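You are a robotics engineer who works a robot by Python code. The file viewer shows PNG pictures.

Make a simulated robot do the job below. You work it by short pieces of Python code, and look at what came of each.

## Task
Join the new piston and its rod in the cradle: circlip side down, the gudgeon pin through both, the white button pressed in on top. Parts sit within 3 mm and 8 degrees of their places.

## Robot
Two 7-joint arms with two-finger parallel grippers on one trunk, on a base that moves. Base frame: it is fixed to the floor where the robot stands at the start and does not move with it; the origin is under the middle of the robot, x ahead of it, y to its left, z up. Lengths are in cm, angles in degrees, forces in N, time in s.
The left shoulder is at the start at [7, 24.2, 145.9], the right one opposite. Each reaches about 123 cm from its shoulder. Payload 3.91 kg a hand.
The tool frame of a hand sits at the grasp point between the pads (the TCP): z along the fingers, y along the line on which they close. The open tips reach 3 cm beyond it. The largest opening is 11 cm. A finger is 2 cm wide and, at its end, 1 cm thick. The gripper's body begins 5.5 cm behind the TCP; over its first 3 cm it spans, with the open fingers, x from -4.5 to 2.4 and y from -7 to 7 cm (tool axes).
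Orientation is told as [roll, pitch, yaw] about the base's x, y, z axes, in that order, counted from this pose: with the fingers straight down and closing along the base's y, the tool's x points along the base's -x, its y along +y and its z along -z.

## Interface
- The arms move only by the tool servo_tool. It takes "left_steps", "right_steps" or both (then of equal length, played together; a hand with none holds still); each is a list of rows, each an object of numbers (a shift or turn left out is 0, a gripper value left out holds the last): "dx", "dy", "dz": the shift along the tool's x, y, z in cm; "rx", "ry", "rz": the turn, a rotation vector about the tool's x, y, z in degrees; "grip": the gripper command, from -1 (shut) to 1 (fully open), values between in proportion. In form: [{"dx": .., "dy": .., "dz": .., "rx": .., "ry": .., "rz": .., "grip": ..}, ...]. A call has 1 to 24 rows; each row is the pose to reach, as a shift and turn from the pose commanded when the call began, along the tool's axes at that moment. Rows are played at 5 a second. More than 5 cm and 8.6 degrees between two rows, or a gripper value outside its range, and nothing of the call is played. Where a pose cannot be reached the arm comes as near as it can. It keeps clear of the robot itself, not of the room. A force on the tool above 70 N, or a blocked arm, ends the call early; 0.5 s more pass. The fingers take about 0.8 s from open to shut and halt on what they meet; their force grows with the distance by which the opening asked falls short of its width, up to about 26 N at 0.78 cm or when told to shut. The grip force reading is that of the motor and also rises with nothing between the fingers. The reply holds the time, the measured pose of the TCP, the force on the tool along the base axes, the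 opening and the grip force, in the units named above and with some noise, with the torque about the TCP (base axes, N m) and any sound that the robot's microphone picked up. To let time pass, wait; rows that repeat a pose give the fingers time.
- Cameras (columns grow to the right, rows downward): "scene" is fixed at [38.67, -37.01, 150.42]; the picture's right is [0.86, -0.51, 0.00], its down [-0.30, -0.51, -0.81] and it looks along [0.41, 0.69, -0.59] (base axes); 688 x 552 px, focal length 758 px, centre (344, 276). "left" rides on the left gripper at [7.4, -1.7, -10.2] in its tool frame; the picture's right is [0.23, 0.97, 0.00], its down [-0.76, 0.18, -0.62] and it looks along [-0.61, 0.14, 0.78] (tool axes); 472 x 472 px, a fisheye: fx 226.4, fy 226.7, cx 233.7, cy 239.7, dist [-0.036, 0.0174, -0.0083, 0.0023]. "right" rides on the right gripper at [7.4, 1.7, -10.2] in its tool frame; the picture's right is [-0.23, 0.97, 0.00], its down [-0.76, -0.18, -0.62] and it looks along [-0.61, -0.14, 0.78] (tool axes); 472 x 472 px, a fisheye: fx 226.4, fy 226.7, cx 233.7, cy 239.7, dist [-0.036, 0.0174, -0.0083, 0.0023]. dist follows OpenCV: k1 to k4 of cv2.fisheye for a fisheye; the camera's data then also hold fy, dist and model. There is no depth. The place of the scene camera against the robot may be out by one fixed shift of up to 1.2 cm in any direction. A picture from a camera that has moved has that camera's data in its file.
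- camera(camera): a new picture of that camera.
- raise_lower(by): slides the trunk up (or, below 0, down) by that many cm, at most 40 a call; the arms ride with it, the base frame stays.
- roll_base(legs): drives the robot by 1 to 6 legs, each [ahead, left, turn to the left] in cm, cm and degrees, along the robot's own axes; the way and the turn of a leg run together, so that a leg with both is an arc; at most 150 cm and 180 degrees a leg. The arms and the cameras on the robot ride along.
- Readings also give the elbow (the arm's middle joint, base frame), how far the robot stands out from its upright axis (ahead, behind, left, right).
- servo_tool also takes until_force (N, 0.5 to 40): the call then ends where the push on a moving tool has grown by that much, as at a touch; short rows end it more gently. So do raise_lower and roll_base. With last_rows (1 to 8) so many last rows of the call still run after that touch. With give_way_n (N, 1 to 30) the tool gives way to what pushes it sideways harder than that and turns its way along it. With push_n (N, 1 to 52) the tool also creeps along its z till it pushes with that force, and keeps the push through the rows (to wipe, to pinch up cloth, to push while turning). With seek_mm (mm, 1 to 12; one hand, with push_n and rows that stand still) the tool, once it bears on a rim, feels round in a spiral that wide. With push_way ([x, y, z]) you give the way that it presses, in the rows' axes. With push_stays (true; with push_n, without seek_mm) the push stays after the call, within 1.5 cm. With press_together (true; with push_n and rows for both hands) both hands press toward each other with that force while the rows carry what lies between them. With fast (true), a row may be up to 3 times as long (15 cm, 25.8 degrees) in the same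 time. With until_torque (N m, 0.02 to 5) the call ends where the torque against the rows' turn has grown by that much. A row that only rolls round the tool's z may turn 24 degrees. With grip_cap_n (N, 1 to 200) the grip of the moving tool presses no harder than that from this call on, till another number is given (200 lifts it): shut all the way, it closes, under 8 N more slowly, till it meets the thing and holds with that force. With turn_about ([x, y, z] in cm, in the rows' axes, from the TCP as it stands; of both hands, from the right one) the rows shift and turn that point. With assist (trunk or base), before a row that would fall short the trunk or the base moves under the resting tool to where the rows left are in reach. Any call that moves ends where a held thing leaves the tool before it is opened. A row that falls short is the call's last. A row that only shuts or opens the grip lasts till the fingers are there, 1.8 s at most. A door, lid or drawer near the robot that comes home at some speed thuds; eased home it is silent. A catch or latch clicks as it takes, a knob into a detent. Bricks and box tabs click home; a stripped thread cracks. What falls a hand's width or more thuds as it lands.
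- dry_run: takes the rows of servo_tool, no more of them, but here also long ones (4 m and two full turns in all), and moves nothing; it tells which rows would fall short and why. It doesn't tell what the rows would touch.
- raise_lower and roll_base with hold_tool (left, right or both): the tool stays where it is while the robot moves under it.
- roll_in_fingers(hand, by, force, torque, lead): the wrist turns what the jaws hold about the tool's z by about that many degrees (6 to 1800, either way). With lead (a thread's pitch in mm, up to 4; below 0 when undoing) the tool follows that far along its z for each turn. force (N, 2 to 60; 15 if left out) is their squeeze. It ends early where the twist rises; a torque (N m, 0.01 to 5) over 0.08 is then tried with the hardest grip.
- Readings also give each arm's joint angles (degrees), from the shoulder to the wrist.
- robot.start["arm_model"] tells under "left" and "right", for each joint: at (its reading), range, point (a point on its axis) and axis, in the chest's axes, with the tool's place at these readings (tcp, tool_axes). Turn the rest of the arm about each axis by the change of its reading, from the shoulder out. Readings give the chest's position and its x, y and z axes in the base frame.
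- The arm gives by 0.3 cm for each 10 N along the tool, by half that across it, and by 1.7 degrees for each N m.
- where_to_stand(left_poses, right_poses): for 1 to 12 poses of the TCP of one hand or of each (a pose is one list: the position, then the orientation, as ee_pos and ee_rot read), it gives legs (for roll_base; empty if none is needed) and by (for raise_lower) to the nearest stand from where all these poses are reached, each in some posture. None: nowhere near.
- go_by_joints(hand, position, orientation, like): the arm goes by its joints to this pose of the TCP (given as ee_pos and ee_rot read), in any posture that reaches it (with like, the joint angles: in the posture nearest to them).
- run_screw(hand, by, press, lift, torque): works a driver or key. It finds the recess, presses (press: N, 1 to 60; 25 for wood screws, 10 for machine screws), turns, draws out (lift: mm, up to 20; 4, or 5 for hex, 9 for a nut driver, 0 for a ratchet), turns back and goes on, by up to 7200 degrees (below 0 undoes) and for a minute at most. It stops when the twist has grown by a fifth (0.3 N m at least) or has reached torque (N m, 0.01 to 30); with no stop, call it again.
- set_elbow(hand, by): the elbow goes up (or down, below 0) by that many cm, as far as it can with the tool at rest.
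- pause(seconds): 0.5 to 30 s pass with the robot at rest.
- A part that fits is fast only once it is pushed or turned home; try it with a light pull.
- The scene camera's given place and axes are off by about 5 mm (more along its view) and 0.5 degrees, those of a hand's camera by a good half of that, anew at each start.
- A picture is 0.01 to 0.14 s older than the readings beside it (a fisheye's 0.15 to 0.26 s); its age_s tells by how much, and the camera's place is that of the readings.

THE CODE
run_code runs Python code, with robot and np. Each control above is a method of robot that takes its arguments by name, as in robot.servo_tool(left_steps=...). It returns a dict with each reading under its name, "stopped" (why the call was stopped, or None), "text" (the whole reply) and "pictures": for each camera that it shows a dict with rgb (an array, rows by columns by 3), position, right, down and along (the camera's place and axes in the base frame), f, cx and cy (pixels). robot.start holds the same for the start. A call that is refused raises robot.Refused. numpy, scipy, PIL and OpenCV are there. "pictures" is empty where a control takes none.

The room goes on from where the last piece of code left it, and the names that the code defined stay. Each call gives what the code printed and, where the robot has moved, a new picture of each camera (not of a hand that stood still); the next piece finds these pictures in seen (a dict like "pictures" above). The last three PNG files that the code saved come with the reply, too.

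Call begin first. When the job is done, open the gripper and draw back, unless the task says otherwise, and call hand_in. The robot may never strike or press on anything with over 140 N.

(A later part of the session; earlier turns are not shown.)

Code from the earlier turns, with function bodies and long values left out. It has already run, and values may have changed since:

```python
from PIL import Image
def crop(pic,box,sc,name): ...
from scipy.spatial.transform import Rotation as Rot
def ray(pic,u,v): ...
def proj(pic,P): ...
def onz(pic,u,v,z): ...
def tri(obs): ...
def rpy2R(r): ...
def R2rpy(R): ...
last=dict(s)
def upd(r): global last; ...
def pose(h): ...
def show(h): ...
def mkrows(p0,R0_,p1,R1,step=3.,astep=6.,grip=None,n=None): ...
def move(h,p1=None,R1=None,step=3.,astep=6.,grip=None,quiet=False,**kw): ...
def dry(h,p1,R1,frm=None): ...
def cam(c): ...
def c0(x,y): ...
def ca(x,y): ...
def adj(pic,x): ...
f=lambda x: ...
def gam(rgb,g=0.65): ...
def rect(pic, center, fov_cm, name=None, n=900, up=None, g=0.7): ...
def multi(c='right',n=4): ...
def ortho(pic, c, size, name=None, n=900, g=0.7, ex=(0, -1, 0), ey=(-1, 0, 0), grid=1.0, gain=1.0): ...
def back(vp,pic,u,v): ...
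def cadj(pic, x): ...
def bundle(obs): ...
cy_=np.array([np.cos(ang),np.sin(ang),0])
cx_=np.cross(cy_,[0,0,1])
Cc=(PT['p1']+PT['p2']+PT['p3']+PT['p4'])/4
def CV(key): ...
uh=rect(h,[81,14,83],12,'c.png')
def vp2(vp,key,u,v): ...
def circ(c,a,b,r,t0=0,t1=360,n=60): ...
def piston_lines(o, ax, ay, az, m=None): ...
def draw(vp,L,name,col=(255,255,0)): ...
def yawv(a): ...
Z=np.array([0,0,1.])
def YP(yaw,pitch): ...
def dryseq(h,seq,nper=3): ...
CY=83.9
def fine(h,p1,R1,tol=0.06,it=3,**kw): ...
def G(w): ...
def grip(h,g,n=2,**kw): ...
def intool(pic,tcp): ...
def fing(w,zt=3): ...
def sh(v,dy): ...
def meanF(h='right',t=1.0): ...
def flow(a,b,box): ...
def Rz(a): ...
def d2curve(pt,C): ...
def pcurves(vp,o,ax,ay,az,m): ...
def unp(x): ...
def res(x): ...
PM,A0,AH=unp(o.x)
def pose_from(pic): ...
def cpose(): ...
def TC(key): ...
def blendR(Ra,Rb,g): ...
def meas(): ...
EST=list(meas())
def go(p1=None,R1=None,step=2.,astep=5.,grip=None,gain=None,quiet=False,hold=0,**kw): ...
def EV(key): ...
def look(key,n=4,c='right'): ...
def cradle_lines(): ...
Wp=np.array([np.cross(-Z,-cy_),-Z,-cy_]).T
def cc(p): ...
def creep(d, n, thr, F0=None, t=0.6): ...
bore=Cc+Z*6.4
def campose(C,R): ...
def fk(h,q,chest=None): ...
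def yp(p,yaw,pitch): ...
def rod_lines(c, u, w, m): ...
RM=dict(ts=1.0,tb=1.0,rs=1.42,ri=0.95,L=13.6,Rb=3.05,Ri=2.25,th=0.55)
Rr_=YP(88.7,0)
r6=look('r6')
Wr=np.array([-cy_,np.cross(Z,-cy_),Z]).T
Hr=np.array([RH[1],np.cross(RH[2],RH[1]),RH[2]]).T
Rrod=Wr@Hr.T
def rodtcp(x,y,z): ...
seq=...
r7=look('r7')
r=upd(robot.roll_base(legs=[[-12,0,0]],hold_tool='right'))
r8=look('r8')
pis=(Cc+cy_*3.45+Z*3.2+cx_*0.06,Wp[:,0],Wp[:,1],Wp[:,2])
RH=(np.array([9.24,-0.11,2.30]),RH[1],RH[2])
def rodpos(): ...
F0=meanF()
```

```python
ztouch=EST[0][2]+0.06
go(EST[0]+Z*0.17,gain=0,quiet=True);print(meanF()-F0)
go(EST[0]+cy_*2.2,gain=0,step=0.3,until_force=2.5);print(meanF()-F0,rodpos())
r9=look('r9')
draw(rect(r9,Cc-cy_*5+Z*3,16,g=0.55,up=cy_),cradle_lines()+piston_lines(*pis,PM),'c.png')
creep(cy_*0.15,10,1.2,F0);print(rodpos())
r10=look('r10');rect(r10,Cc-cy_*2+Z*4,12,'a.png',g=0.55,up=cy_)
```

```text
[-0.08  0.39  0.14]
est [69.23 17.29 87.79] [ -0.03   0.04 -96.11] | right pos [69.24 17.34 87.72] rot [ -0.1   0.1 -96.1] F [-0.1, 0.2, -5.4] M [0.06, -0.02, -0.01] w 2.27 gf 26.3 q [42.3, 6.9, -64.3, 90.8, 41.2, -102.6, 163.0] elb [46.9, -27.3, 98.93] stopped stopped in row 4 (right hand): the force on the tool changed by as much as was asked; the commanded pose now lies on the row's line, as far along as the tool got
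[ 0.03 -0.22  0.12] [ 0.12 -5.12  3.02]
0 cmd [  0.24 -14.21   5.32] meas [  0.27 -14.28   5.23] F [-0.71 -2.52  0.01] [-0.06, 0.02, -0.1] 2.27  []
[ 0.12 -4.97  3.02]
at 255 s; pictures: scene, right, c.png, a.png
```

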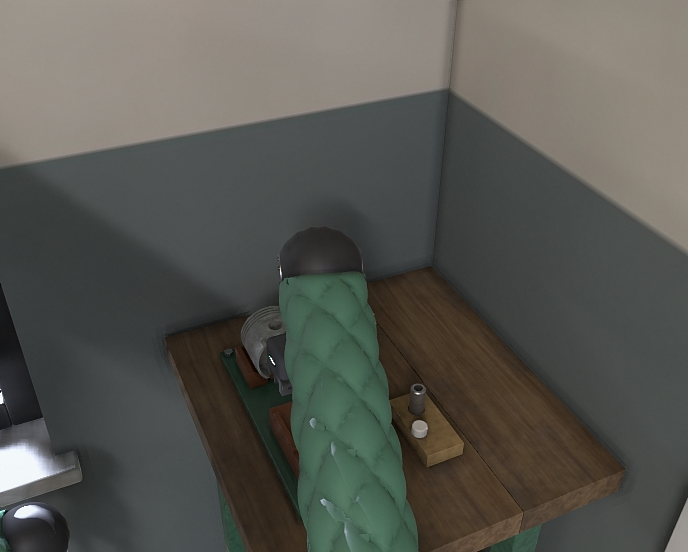

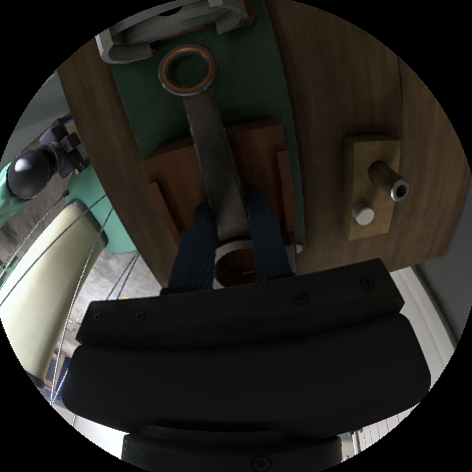

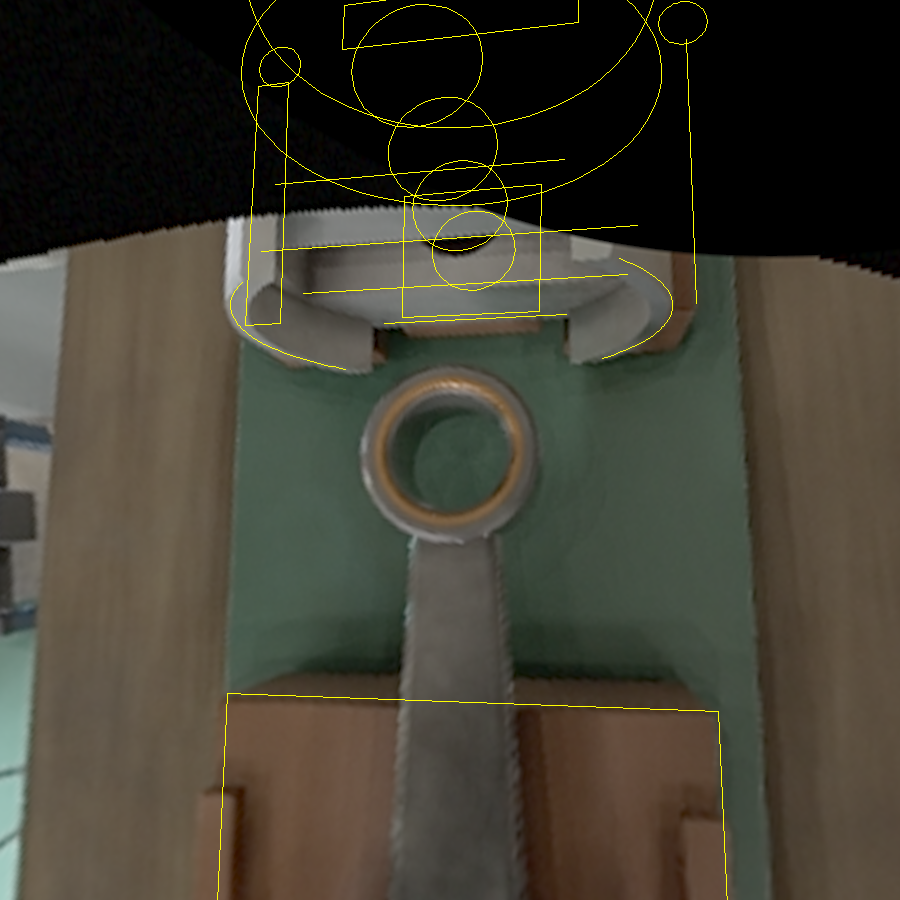

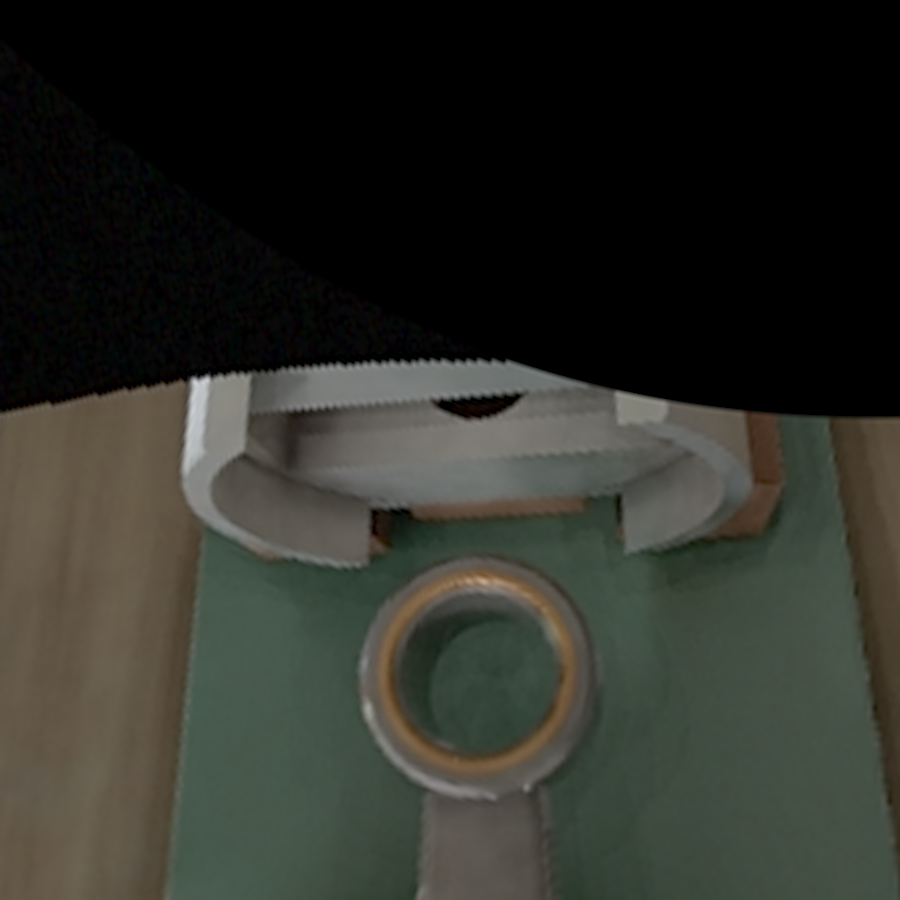

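```python
def Rw(a): return Rot.from_euler('z',a,degrees=True).as_matrix()
go(EST[0]-cy_*0.4,gain=0,quiet=True)
go(EST[0]-cx_*0.2,Rw(-0.6)@EST[1],gain=0);print(rodpos())
hit=creep(cy_*0.2,8,1.2,F0);print(rodpos())
if not hit:
    hit=creep(cy_*0.12,12,1.2,F0);print(rodpos())
r10=look('r10');rect(r10,Cc-cy_*2+Z*4,12,'a.png',g=0.55,up=cy_)
```

```text
est [69.01 17.07 87.79] [ -0.03   0.04 -96.71] | right pos [68.89 17.12 87.76] rot [  0.    0.2 -96.7] F [0.2, 0.3, -5.0] M [0.02, -0.02, 0.0] w 2.27 gf 25.9 q [42.0, 7.1, -64.1, 91.4, 41.0, -102.9, 163.6] elb [46.82, -27.56, 98.87] stopped None
[ 0.02 -5.36  3.02]
0 cmd [  0.04 -14.41   5.32] meas [ -0.08 -14.47   5.42] F [ 0.2  -0.11 -0.02] [0.02, -0.01, -0.02] 2.27  []
1 cmd [  0.04 -14.21   5.32] meas [ -0.01 -14.33   5.33] F [0.11 0.29 0.17] [0.0, 0.0, 0.0] 2.27  []
2 cmd [  0.04 -14.01   5.32] meas [ -0.04 -14.15   5.32] F [0.23 0.02 0.07] [0.05, -0.02, -0.01] 2.27  []
3 cmd [  0.04 -13.81   5.32] meas [ -0.09 -13.99   5.32] F [-0.09  0.06  0.45] [0.04, -0.04, -0.01] 2.27  []
4 cmd [  0.04 -13.61   5.32] meas [ -0.   -13.85   5.23] F [ 0.19  0.16 -0.02] [0.01, 0.0, -0.01] 2.27  []
5 cmd [  0.04 -13.41   5.32] meas [ -0.07 -13.53   5.43] F [ 0.42 -0.09  0.06] [0.06, -0.03, 0.03] 2.27  []
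6 cmd [  0.04 -13.21   5.32] meas [ -0.04 -13.31   5.32] F [ 0.34  0.05 -0.1 ] [0.06, 0.01, -0.02] 2.27  []
7 cmd [  0.04 -13.01   5.32] meas [ -0.19 -12.96   5.4 ] F [-0.04  0.24  0.2 ] [0.03, -0.03, 0.02] 2.27  []
[ 0.02 -3.76  3.02]
0 cmd [  0.04 -12.89   5.32] meas [ -0.2  -12.9    5.38] F [0.26 0.03 0.07] [0.04, 0.02, 0.01] 2.27  []
1 cmd [  0.04 -12.77   5.32] meas [ -0.13 -12.77   5.36] F [0.22 0.37 0.42] [0.03, -0.02, -0.04] 2.27  []
2 cmd [  0.04 -12.65   5.32] meas [ -0.08 -12.73   5.24] F [-0.15  0.14  0.44] [0.04, -0.01, 0.01] 2.27  []
3 cmd [  0.04 -12.53   5.32] meas [ -0.08 -12.52   5.2 ] F [-0.27  0.43  0.17] [0.02, 0.01, 0.01] 2.27  []
4 cmd [  0.04 -12.41   5.32] meas [  0.   -12.59   5.36] F [-0.24 -0.11  0.06] [0.0, -0.03, -0.02] 2.27  []
5 cmd [  0.04 -12.29   5.32] meas [ -0.08 -12.4    5.42] F [0.26 0.47 0.04] [0.07, 0.01, 0.02] 2.27  []
6 cmd [  0.04 -12.17   5.32] meas [ -0.04 -12.36   5.46] F [-0.18  0.19  0.05] [0.04, -0.01, 0.02] 2.27  []
7 cmd [  0.04 -12.05   5.32] meas [ -0.16 -12.18   5.27] F [0.17 0.17 0.29] [0.01, 0.0, -0.01] 2.27  []
8 cmd [  0.04 -11.93   5.32] meas [ -0.13 -12.03   5.3 ] F [-0.16  0.79  0.08] [0.04, -0.01, -0.01] 2.27  []
9 cmd [  0.04 -11.81   5.32] meas [ -0.16 -11.79   5.34] F [ 0.12  0.23 -0.07] [0.02, 0.02, -0.04] 2.27  []
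10 cmd [  0.04 -11.69   5.32] meas [  0.01 -11.79   5.31] F [0.02 0.02 0.16] [0.0, 0.01, 0.02] 2.27  []
11 cmd [  0.04 -11.57   5.32] meas [  0.04 -11.78   5.3 ] F [-0.01  0.16 -0.12] [0.02, 0.01, -0.02] 2.27  []
[ 0.02 -2.32  3.02]
at 279 s; pictures: scene, right, a.png
```

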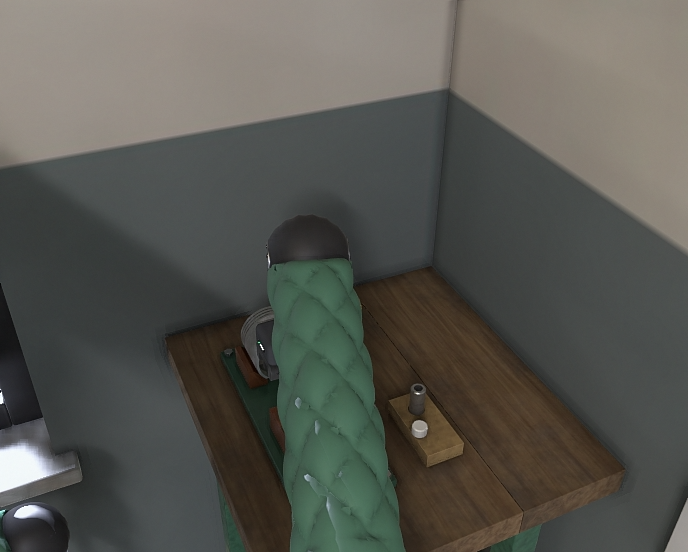

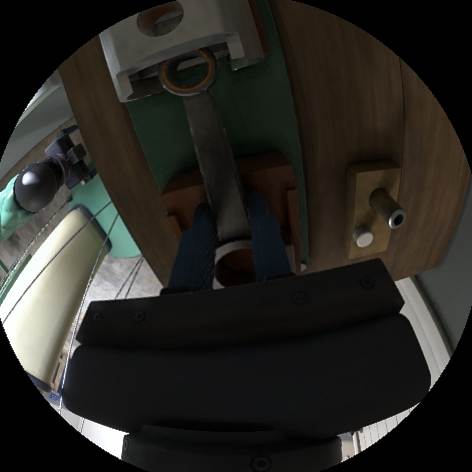

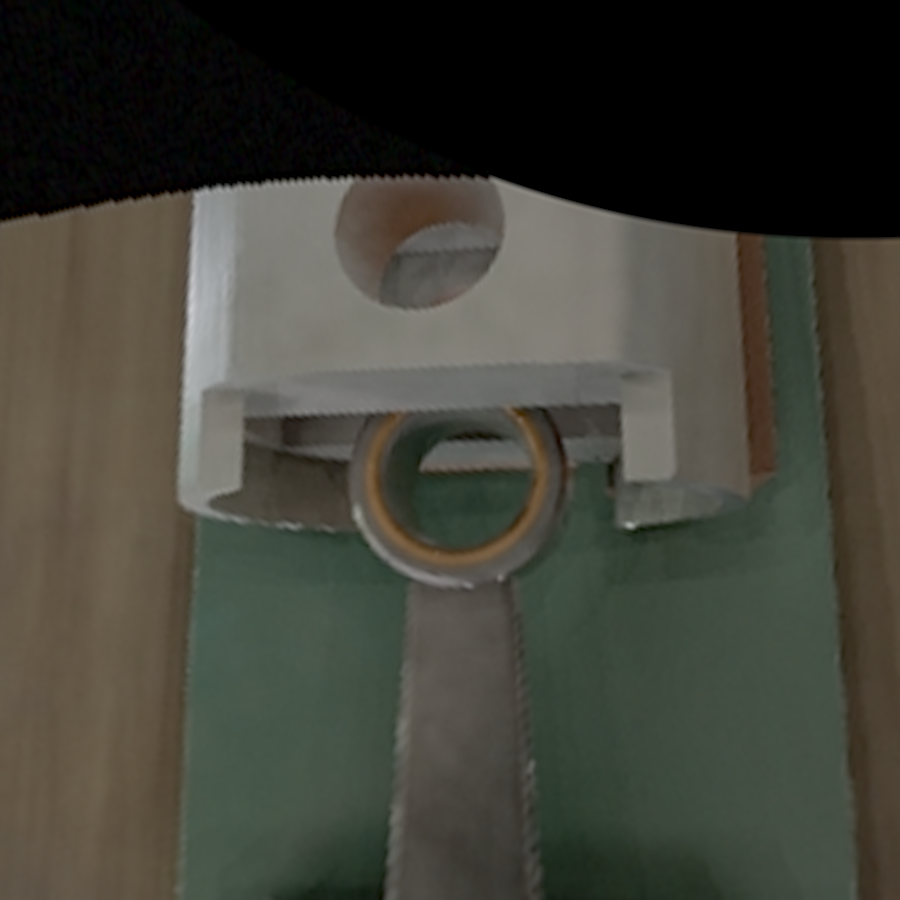

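```python
hit=creep(cy_*0.3,7,1.2,F0);print(rodpos())
def eye(key,name,L=None):
    v=rect(TC(key),RH[0]+RH[2]*1.0,5,g=0.55,up=-RH[1])
    L=[circ(RH[0]+RH[2]*1.0,RH[1],np.cross(RH[2],RH[1]),r_) for r_ in(0.95,1.42)]+[circ(RH[0]+RH[2]*h_,RH[1],np.cross(RH[2],RH[1]),0.95) for h_ in(3.2,-1.0)]
    draw(v,L,name);return v
r11=look('r11',n=8);v11=eye('r11','a.png');Image.fromarray(v11['rgb']).save('b.png')
```

```text
0 cmd [  0.04 -11.27   5.32] meas [  0.03 -11.34   5.3 ] F [-0.1  -0.06  0.16] [0.09, -0.02, 0.01] 2.27  []
1 cmd [  0.04 -10.97   5.32] meas [  0.06 -10.94   5.29] F [-0.24  0.4   0.07] [0.04, 0.0, 0.0] 2.27  []
2 cmd [  0.04 -10.67   5.32] meas [ -0.05 -10.7    5.27] F [ 0.12 -0.05  0.4 ] [0.06, -0.04, -0.01] 2.27  []
3 cmd [  0.04 -10.37   5.32] meas [  0.03 -10.28   5.37] F [0.11 0.24 0.2 ] [0.02, -0.02, -0.02] 2.27  []
4 cmd [  0.04 -10.07   5.32] meas [-0.08 -9.88  5.31] F [ 0.19  0.01 -0.5 ] [0.04, 0.02, -0.04] 2.27  []
5 cmd [ 0.04 -9.77  5.32] meas [ 0.02 -9.66  5.27] F [-0.2  0.2  0.4] [0.05, -0.01, -0.02] 2.27  []
6 cmd [ 0.04 -9.47  5.32] meas [ 0.03 -9.4   5.24] F [-0.15  0.08  0.21] [-0.01, -0.03, 0.02] 2.27  []
[ 0.02 -0.22  3.02]
at 288 s; pictures: scene, right, a.png, b.png
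```

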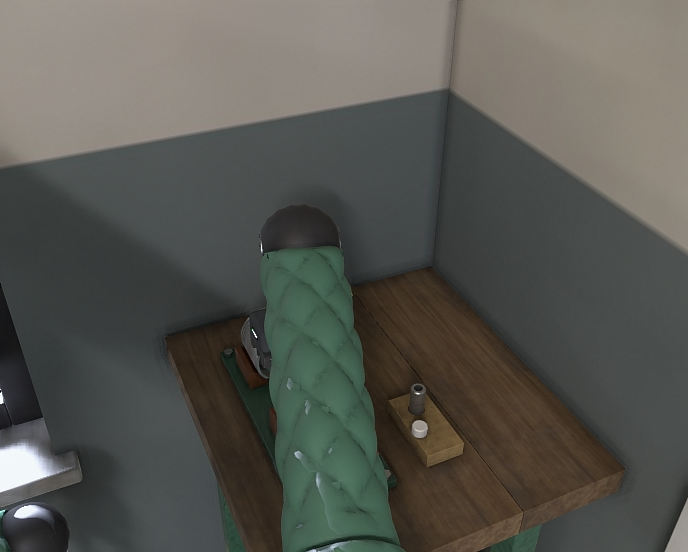

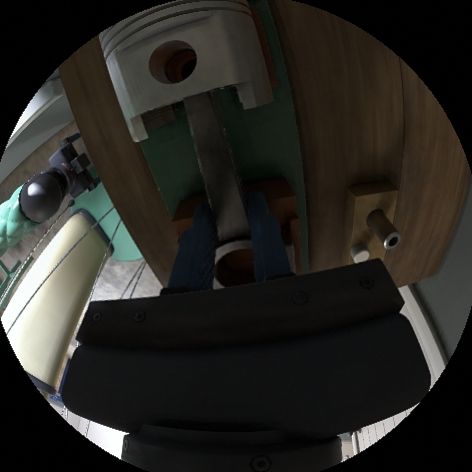

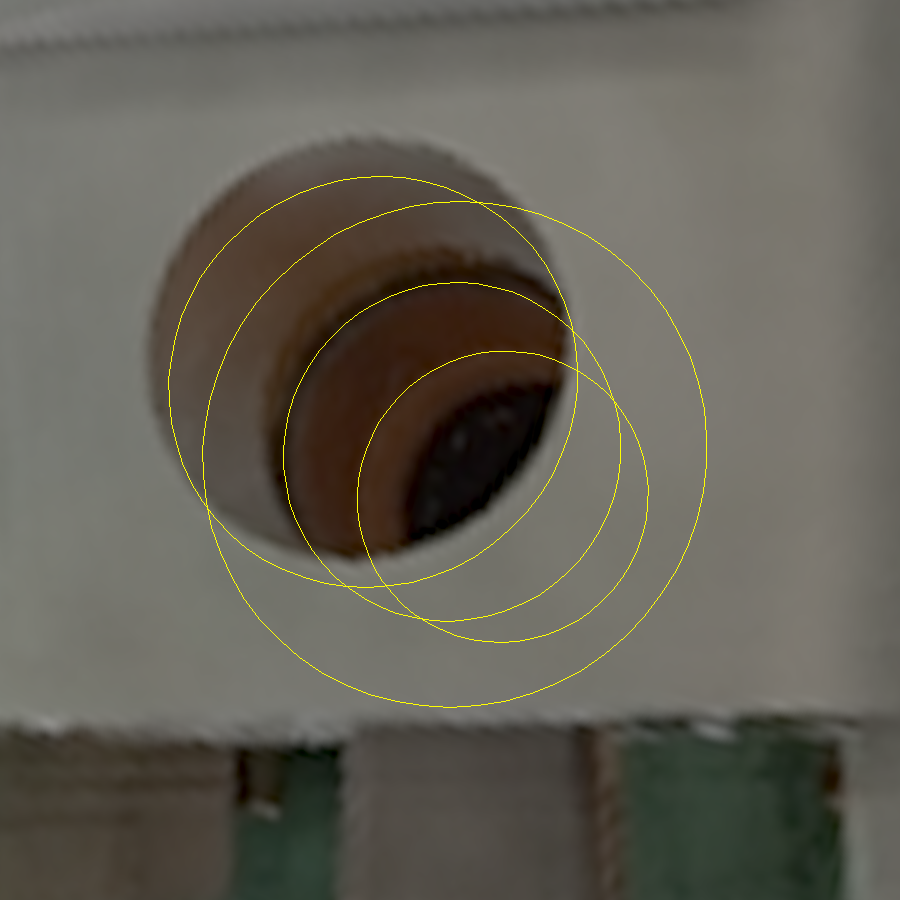

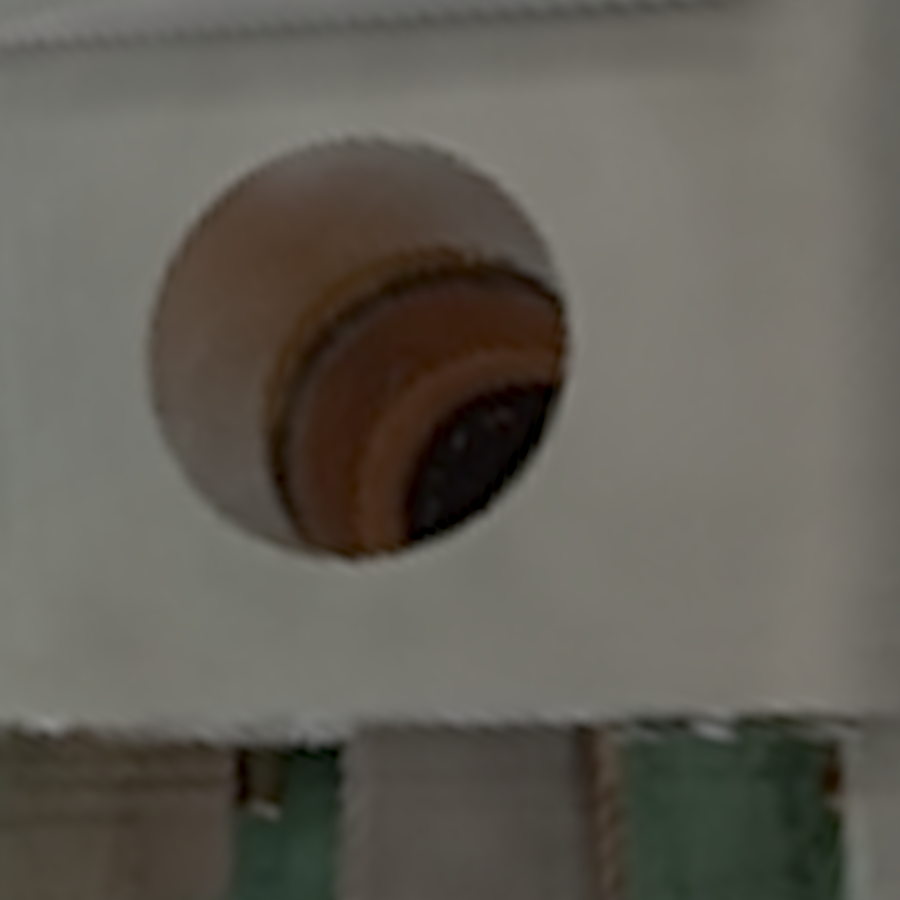

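```python
go(EST[0]+cy_*0.13-cx_*0.04,gain=0,quiet=True);print(meanF()-F0)
creep(-Z*0.06,6,2.0,F0)
r12=look('r12',n=8);v12=eye('r12','a.png');Image.fromarray(v12['rgb']).save('b.png')
```

```text
[-0.01  0.35  0.72]
0 cmd [-0.   -9.34  5.26] meas [-0.12 -9.24  5.24] F [-0.37  0.03  3.23] [0.03, 0.02, 0.0] 2.27  []
at 291 s; pictures: scene, a.png, b.png
```

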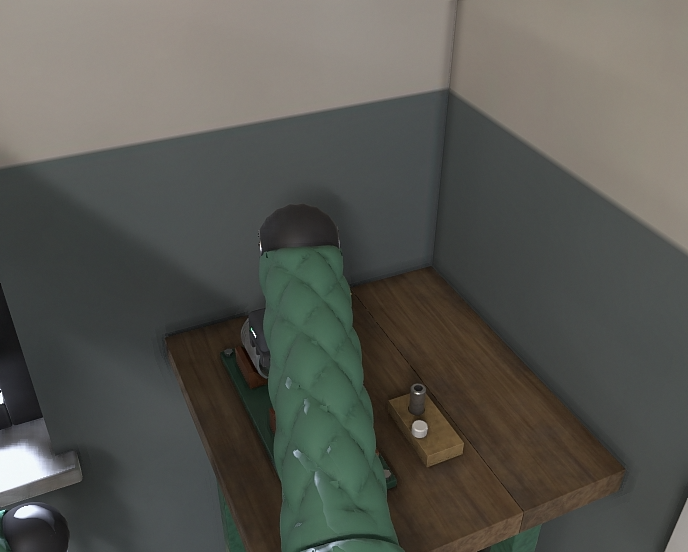

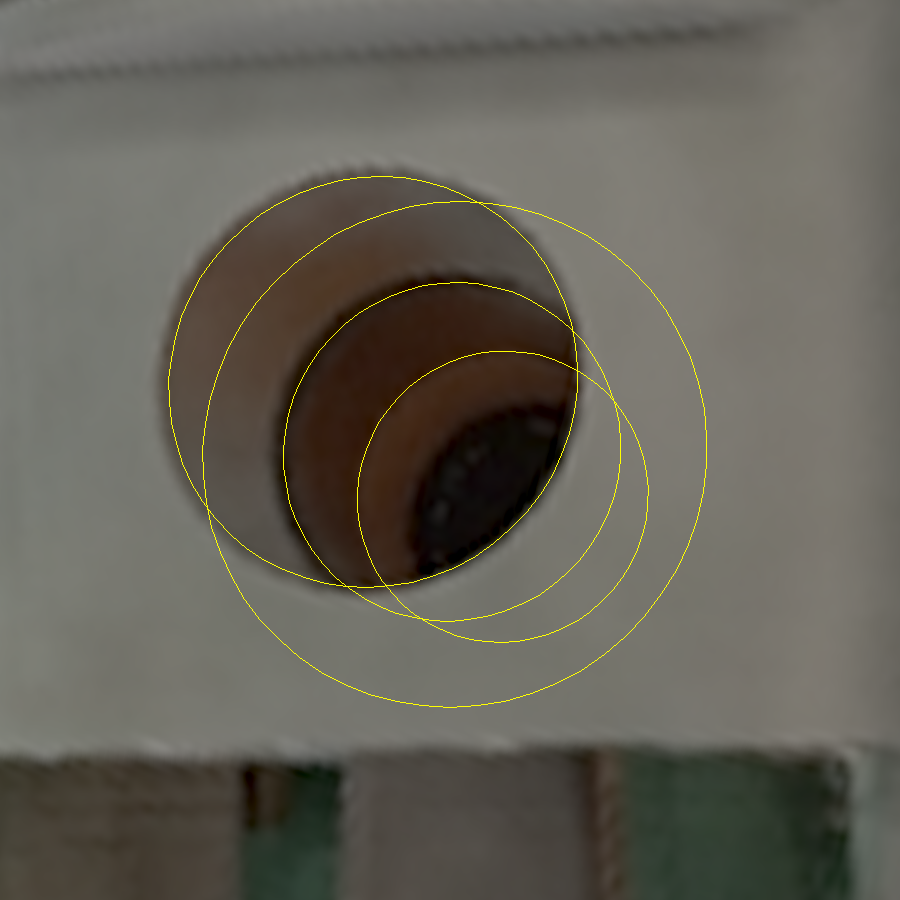

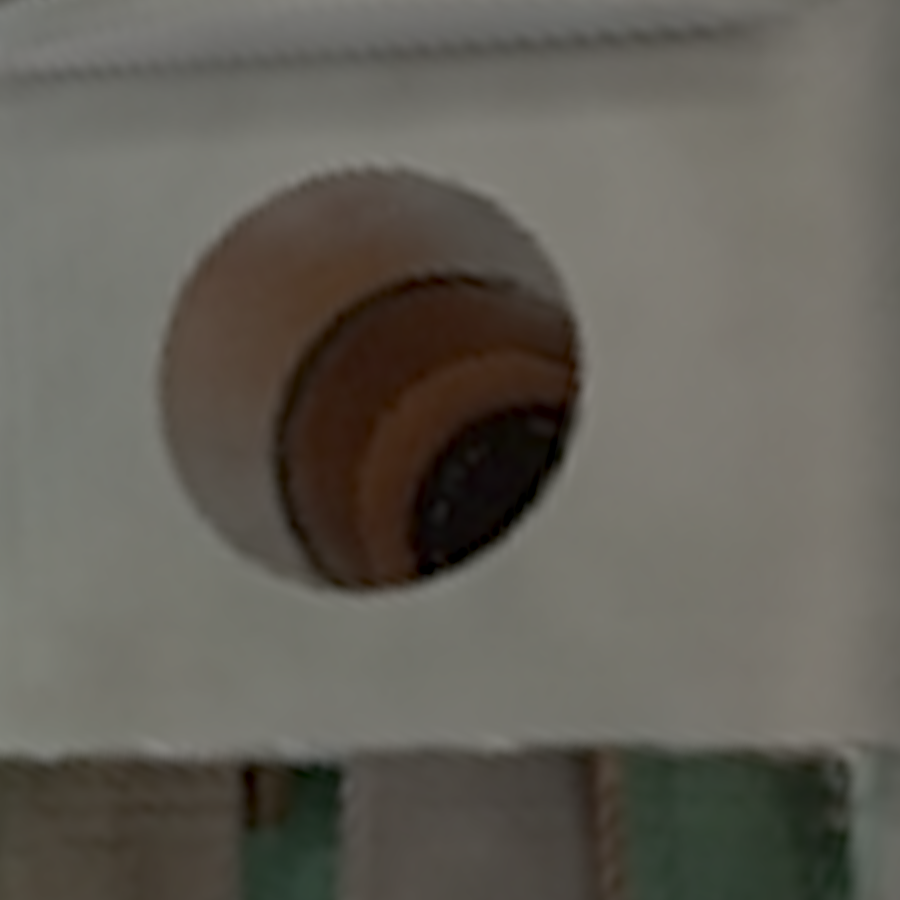

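```python
upd(robot.servo_tool(right_steps=[{'grip':-1}]*3,grip_cap_n=8));print(meanF())
upd(robot.servo_tool(right_steps=[{'grip':-1}]*3,grip_cap_n=3));print(meanF())
upd(robot.servo_tool(right_steps=[{'grip':G(2.6)},{'grip':G(3.0)},{'grip':G(3.6)},{'grip':G(3.6)}]));show('right')
upd(robot.servo_tool(right_steps=[{'grip':G(3.6)}],grip_cap_n=200))
r13=look('r13',n=8);v13=eye('r13','a.png')
go(EST[0]+Z*4.5,step=0.7)
Rl=YP(CY-180,10)
go(campose(bore+Z*13.5,Rl),Rl,step=1)
q3=look('q3',n=10)
rect(q3,bore,3,up=cy_,name='b.png',g=0.5)
rect(q3,Cc-cy_*6+Z*3,26,up=cy_,name='c.png',g=0.5)
```

```text
[ 0.32  0.92 -1.33]
[-1.23 -0.43 -1.  ]
right pos [69.39 22.37 87.67] rot [  0.    0.3 -96.8] F [-0.5, 0.1, 0.0] M [-0.05, 0.0, 0.01] w 3.62 gf 0.1 q [43.0, 1.8, -64.8, 85.7, 39.8, -101.8, 163.8] elb [47.51, -22.23, 99.4] stopped None
est [69.54 22.34 92.25] [ -0.03   0.12 -96.71] | right pos [69.56 22.32 92.32] rot [  0.    0.3 -96.8] F [-0.5, 0.0, 0.0] M [-0.01, 0.01, 0.01] w 3.62 gf 0.3 q [44.7, 1.6, -63.3, 88.5, 41.5, -105.8, 165.0] elb [48.94, -22.46, 100.58] stopped None
est [68.14 26.26 90.94] [  0.02   9.85 -96.29] | right pos [68.16 26.13 90.97] rot [  0.    9.8 -96.5] F [0.5, 0.4, -0.3] M [0.0, -0.02, 0.02] w 3.62 gf 0.1 q [41.7, 0.6, -62.4, 88.9, 40.7, -97.1, 164.7] elb [46.58, -21.25, 98.64] stopped None
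at 301 s; pictures: scene, right, a.png, b.png, c.png
```

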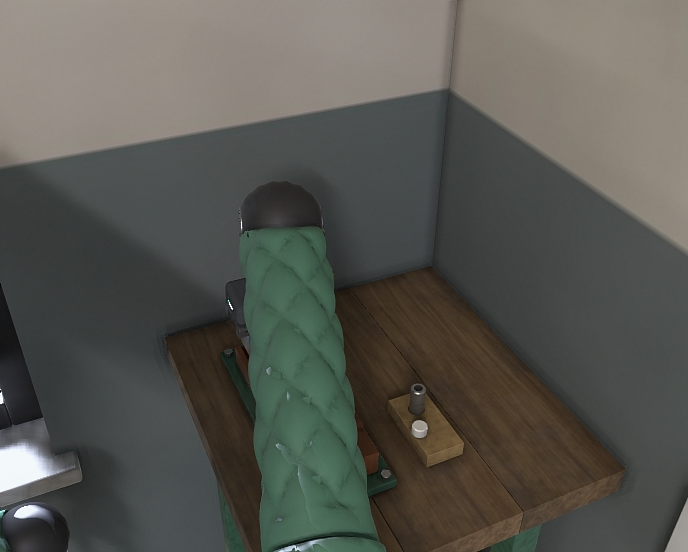

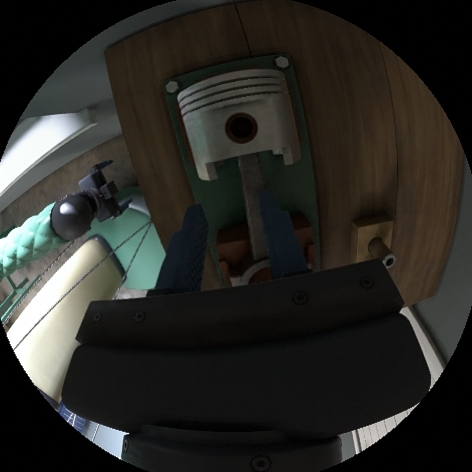

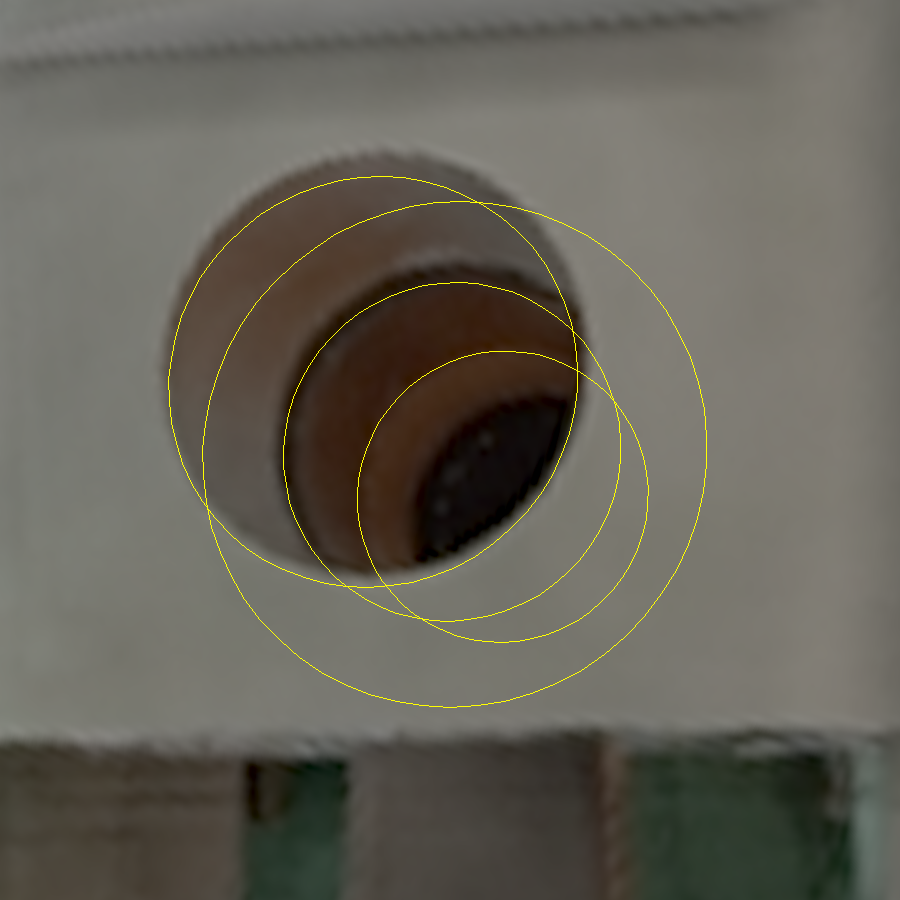

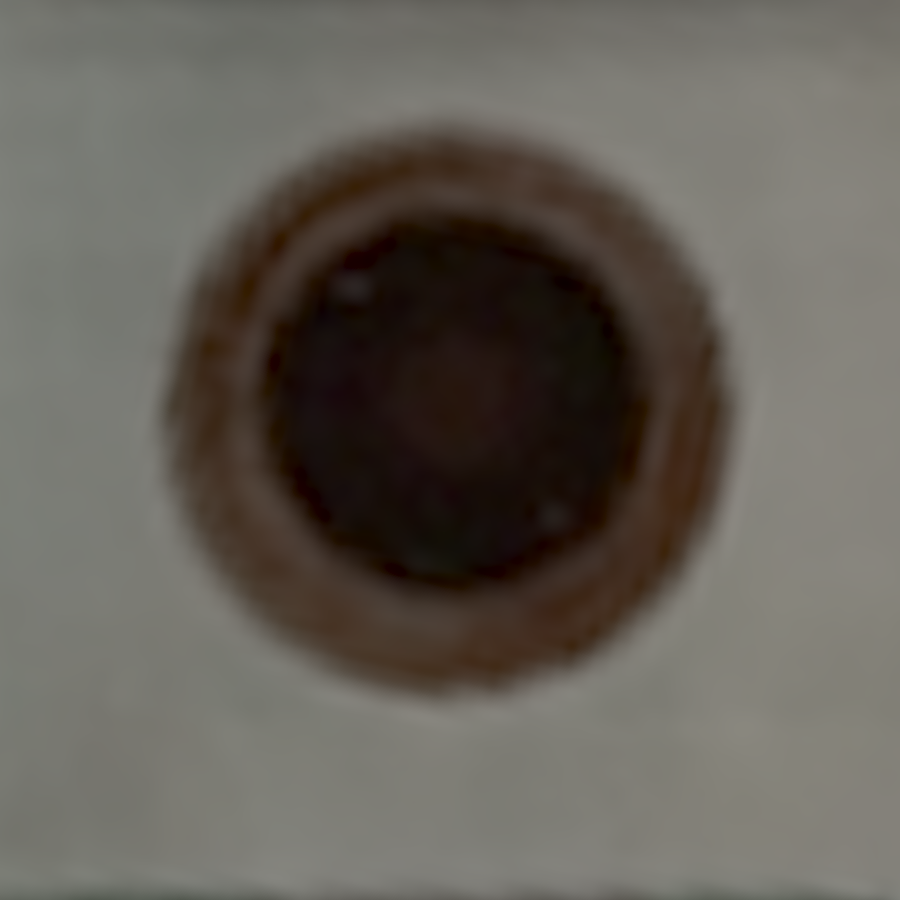

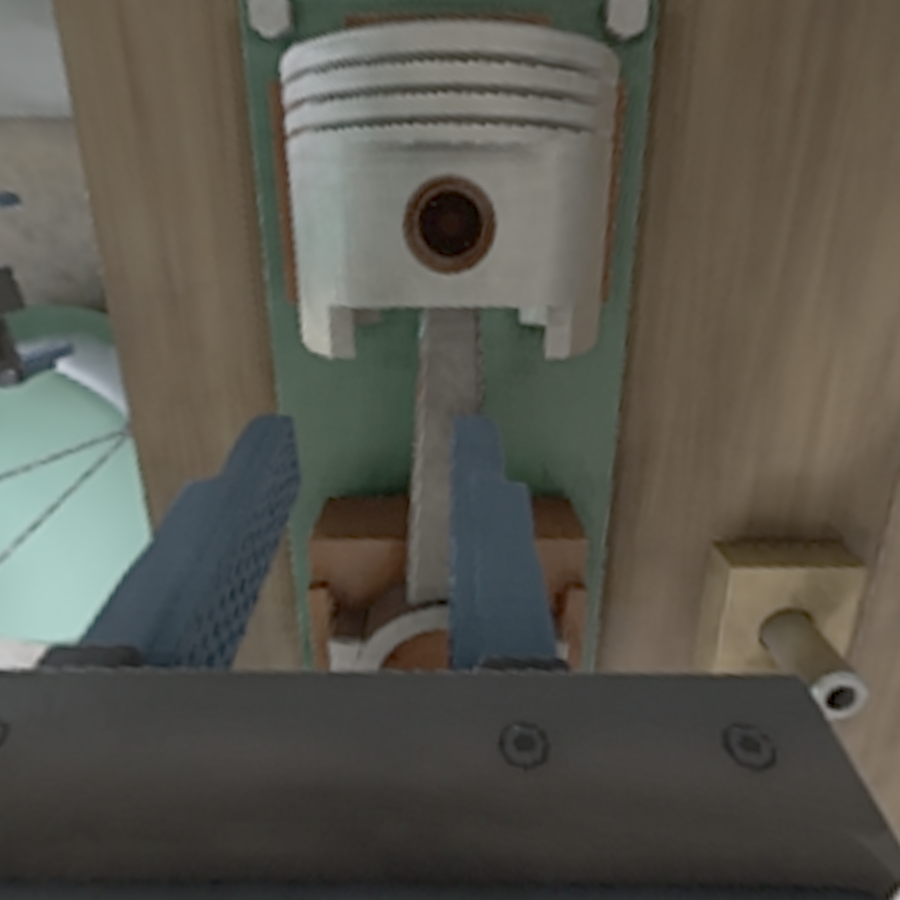

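```python
go(EST[0]+[0,-3,6],YP(CY-180,10),grip=1)
go([76,14,97],YP(0,0))
go([80,8,91],YP(CY,-35))
u1=look('u1');vu1=rect(u1,[81,14,83],11,'a.png',up=Z,g=0.6)
go([82,14,90.5],YP(CY,0))
u2=look('u2');vu2=rect(u2,[81,14,83],11,'b.png',up=Z,g=0.6)
sc=multi('scene',4);crop(sc,(380,370,480,470),9,'c.png')
```

```text
est [68.13 23.18 96.87] [  0.06  10.02 -95.99] | right pos [68.07 23.06 96.8 ] rot [  0.1  10.  -95.9] F [0.4, 0.8, 0.5] M [-0.02, -0.03, -0.02] w 10.98 gf 0.2 q [43.2, 2.9, -59.7, 95.3, 43.5, -102.4, 165.6] elb [47.96, -23.85, 99.47] stopped None
est [75.87 13.98 97.01] [0.12 0.09 0.05] | right pos [75.76 13.85 97.06] rot [0.2 0.2 0.1] F [-0.6, 0.9, -0.1] M [0.01, 0.0, -0.02] w 10.98 gf 0.1 q [60.0, 12.5, -74.3, 90.0, 60.5, -97.1, 71.4] elb [56.13, -32.43, 111.7] stopped None
est [80.03  7.94 90.99] [ -0.13 -34.91  83.78] | right pos [79.99  7.93 91.03] rot [ -0.2 -34.8  83.6] F [-0.8, 0.0, -0.1] M [0.0, -0.02, 0.01] w 10.98 gf 0.0 q [56.9, 26.8, -77.1, 91.2, 75.1, -55.4, -26.7] elb [51.55, -45.28, 111.31] stopped None
est [81.94 14.03 90.47] [-0.02  0.1  83.98] | right pos [81.93 14.09 90.45] rot [ 0.   0.2 84.1] F [-0.9, -0.5, -0.6] M [0.05, -0.01, 0.02] w 10.98 gf 0.0 q [68.3, 10.6, -89.0, 77.3, 69.4, -82.4, -16.1] elb [59.37, -30.38, 118.23] stopped None
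at 314 s; pictures: scene, right, a.png, b.png, c.png
```

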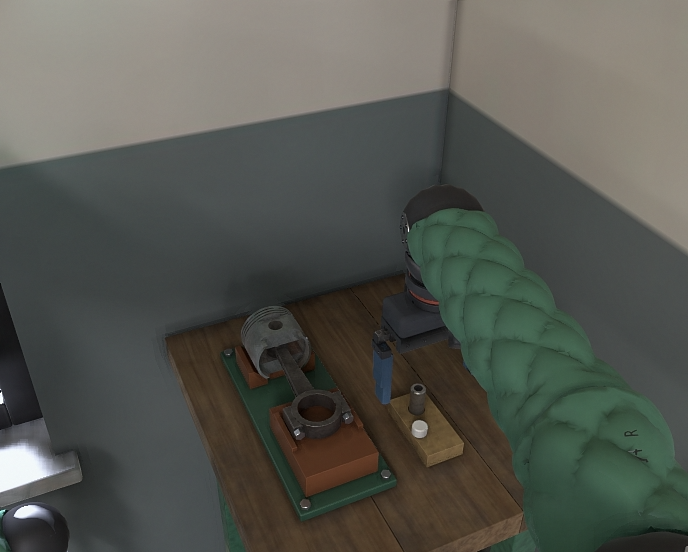

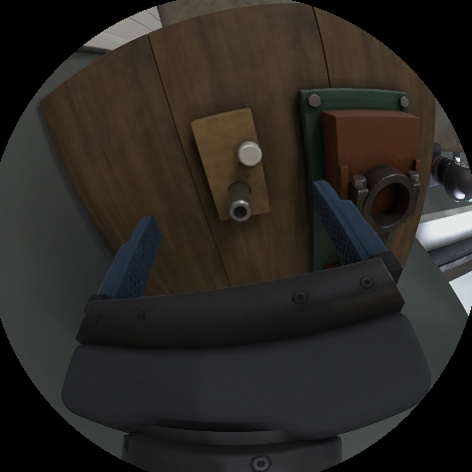

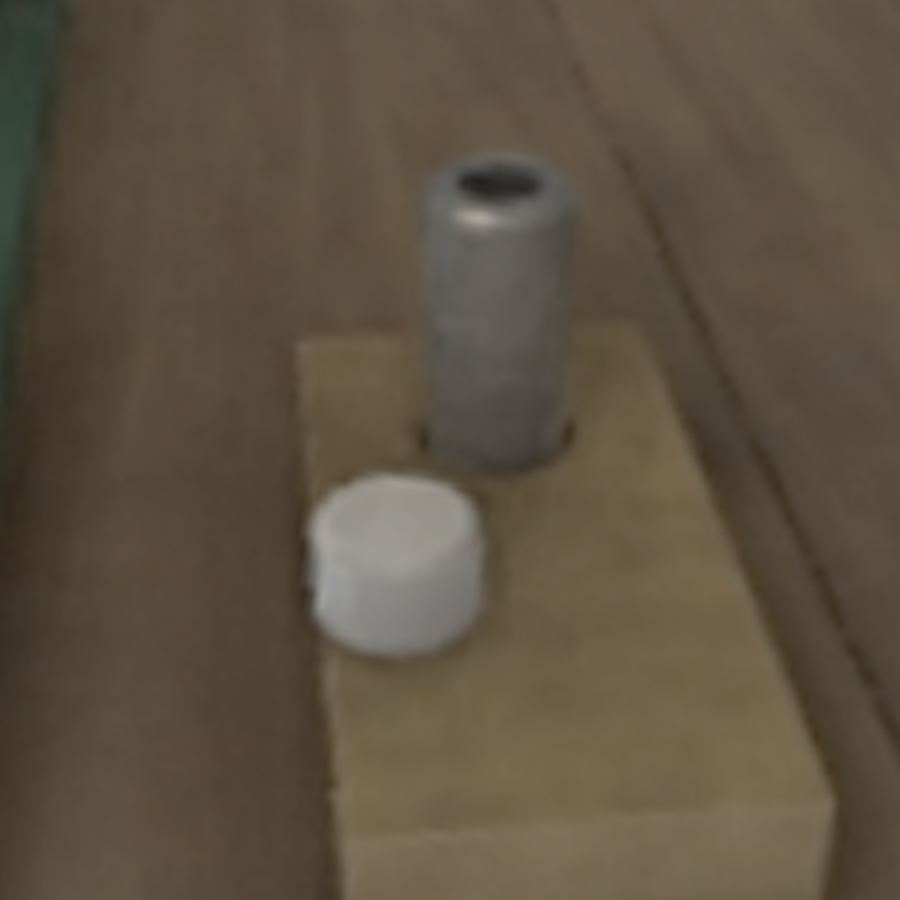

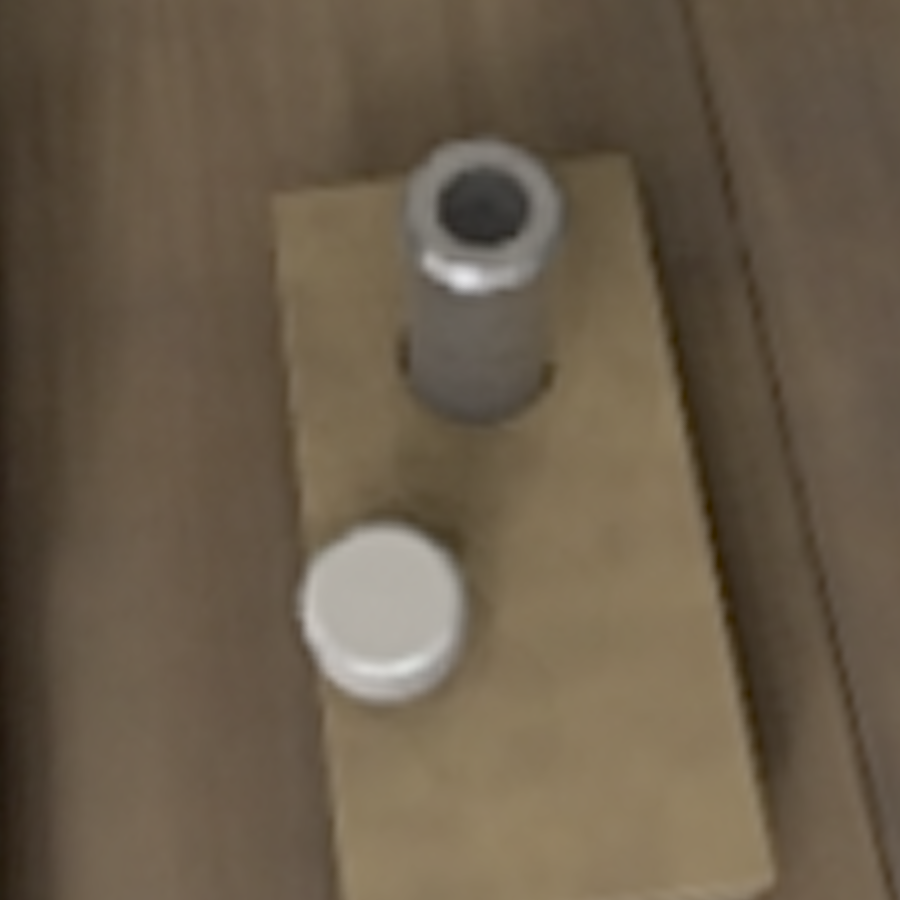

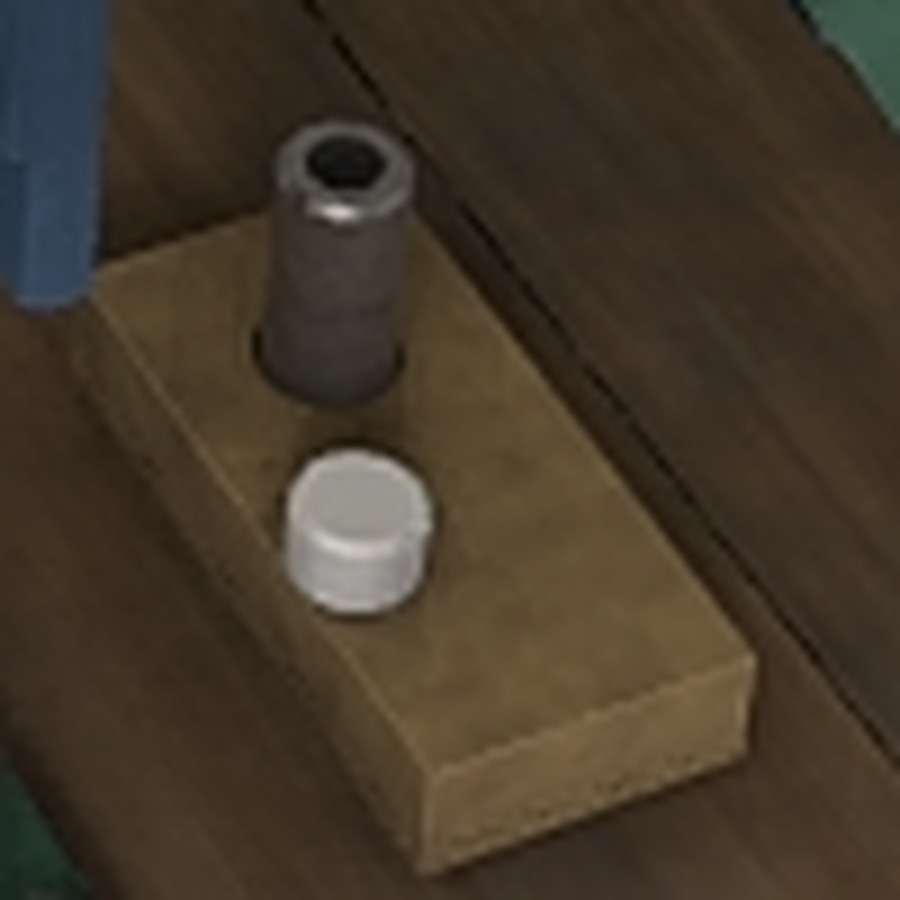

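```python
pin_t,e=tri([(vu1,500,183),(vu2,484,205),(uh,568,528)]);print(pin_t,e,tri([(vu1,500,183),(vu2,484,205)]))
but_t,e=tri([(vu1,396,520),(vu2,385,595),(uh,284,415)]);print(but_t,e,tri([(vu1,396,520),(vu2,385,595)]))
for a,b,c in (((300,343),(273,197),(745,247)),((637,322),(627,153),(811,607)),((833,798),(773,885),(130,723))):
    print(tri([(vu1,*a),(vu2,*b),(uh,*c)]))
X=np.array([1.,0,0]);Y=np.array([0,1.,0])
def cyl(top,r,hs,ax=Z):
    a=np.cross(ax,[0.3,1,0.1]);a/=np.linalg.norm(a);b=np.cross(ax,a)
    return [circ(np.array(top)-ax*h_,a,b,r) for h_ in hs]
L=cyl(pin_t,0.9,[0.15,pin_t[2]-82])+cyl(pin_t,0.5,[0])+cyl(but_t,0.93,[0.1,but_t[2]-82])
draw(vu1,L,'a.png');draw(vu2,L,'b.png')
```

```text
[81.88 15.54 85.8 ] [0.1, 0.12, 0.03] (array([81.89, 15.64, 85.72]), [0.1, 0.1])
[79.87 12.16 83.46] [0.1, 0.1, 0.04] (array([79.89, 12.26, 83.35]), [0.09, 0.09])
(array([79.7 , 18.5 , 82.16]), [0.12, 0.1, 0.03])
(array([84.62, 17.98, 82.19]), [0.1, 0.14, 0.04])
(array([83.52,  8.13, 82.24]), [0.09, 0.15, 0.06])
at 314 s; pictures: a.png, b.png
```

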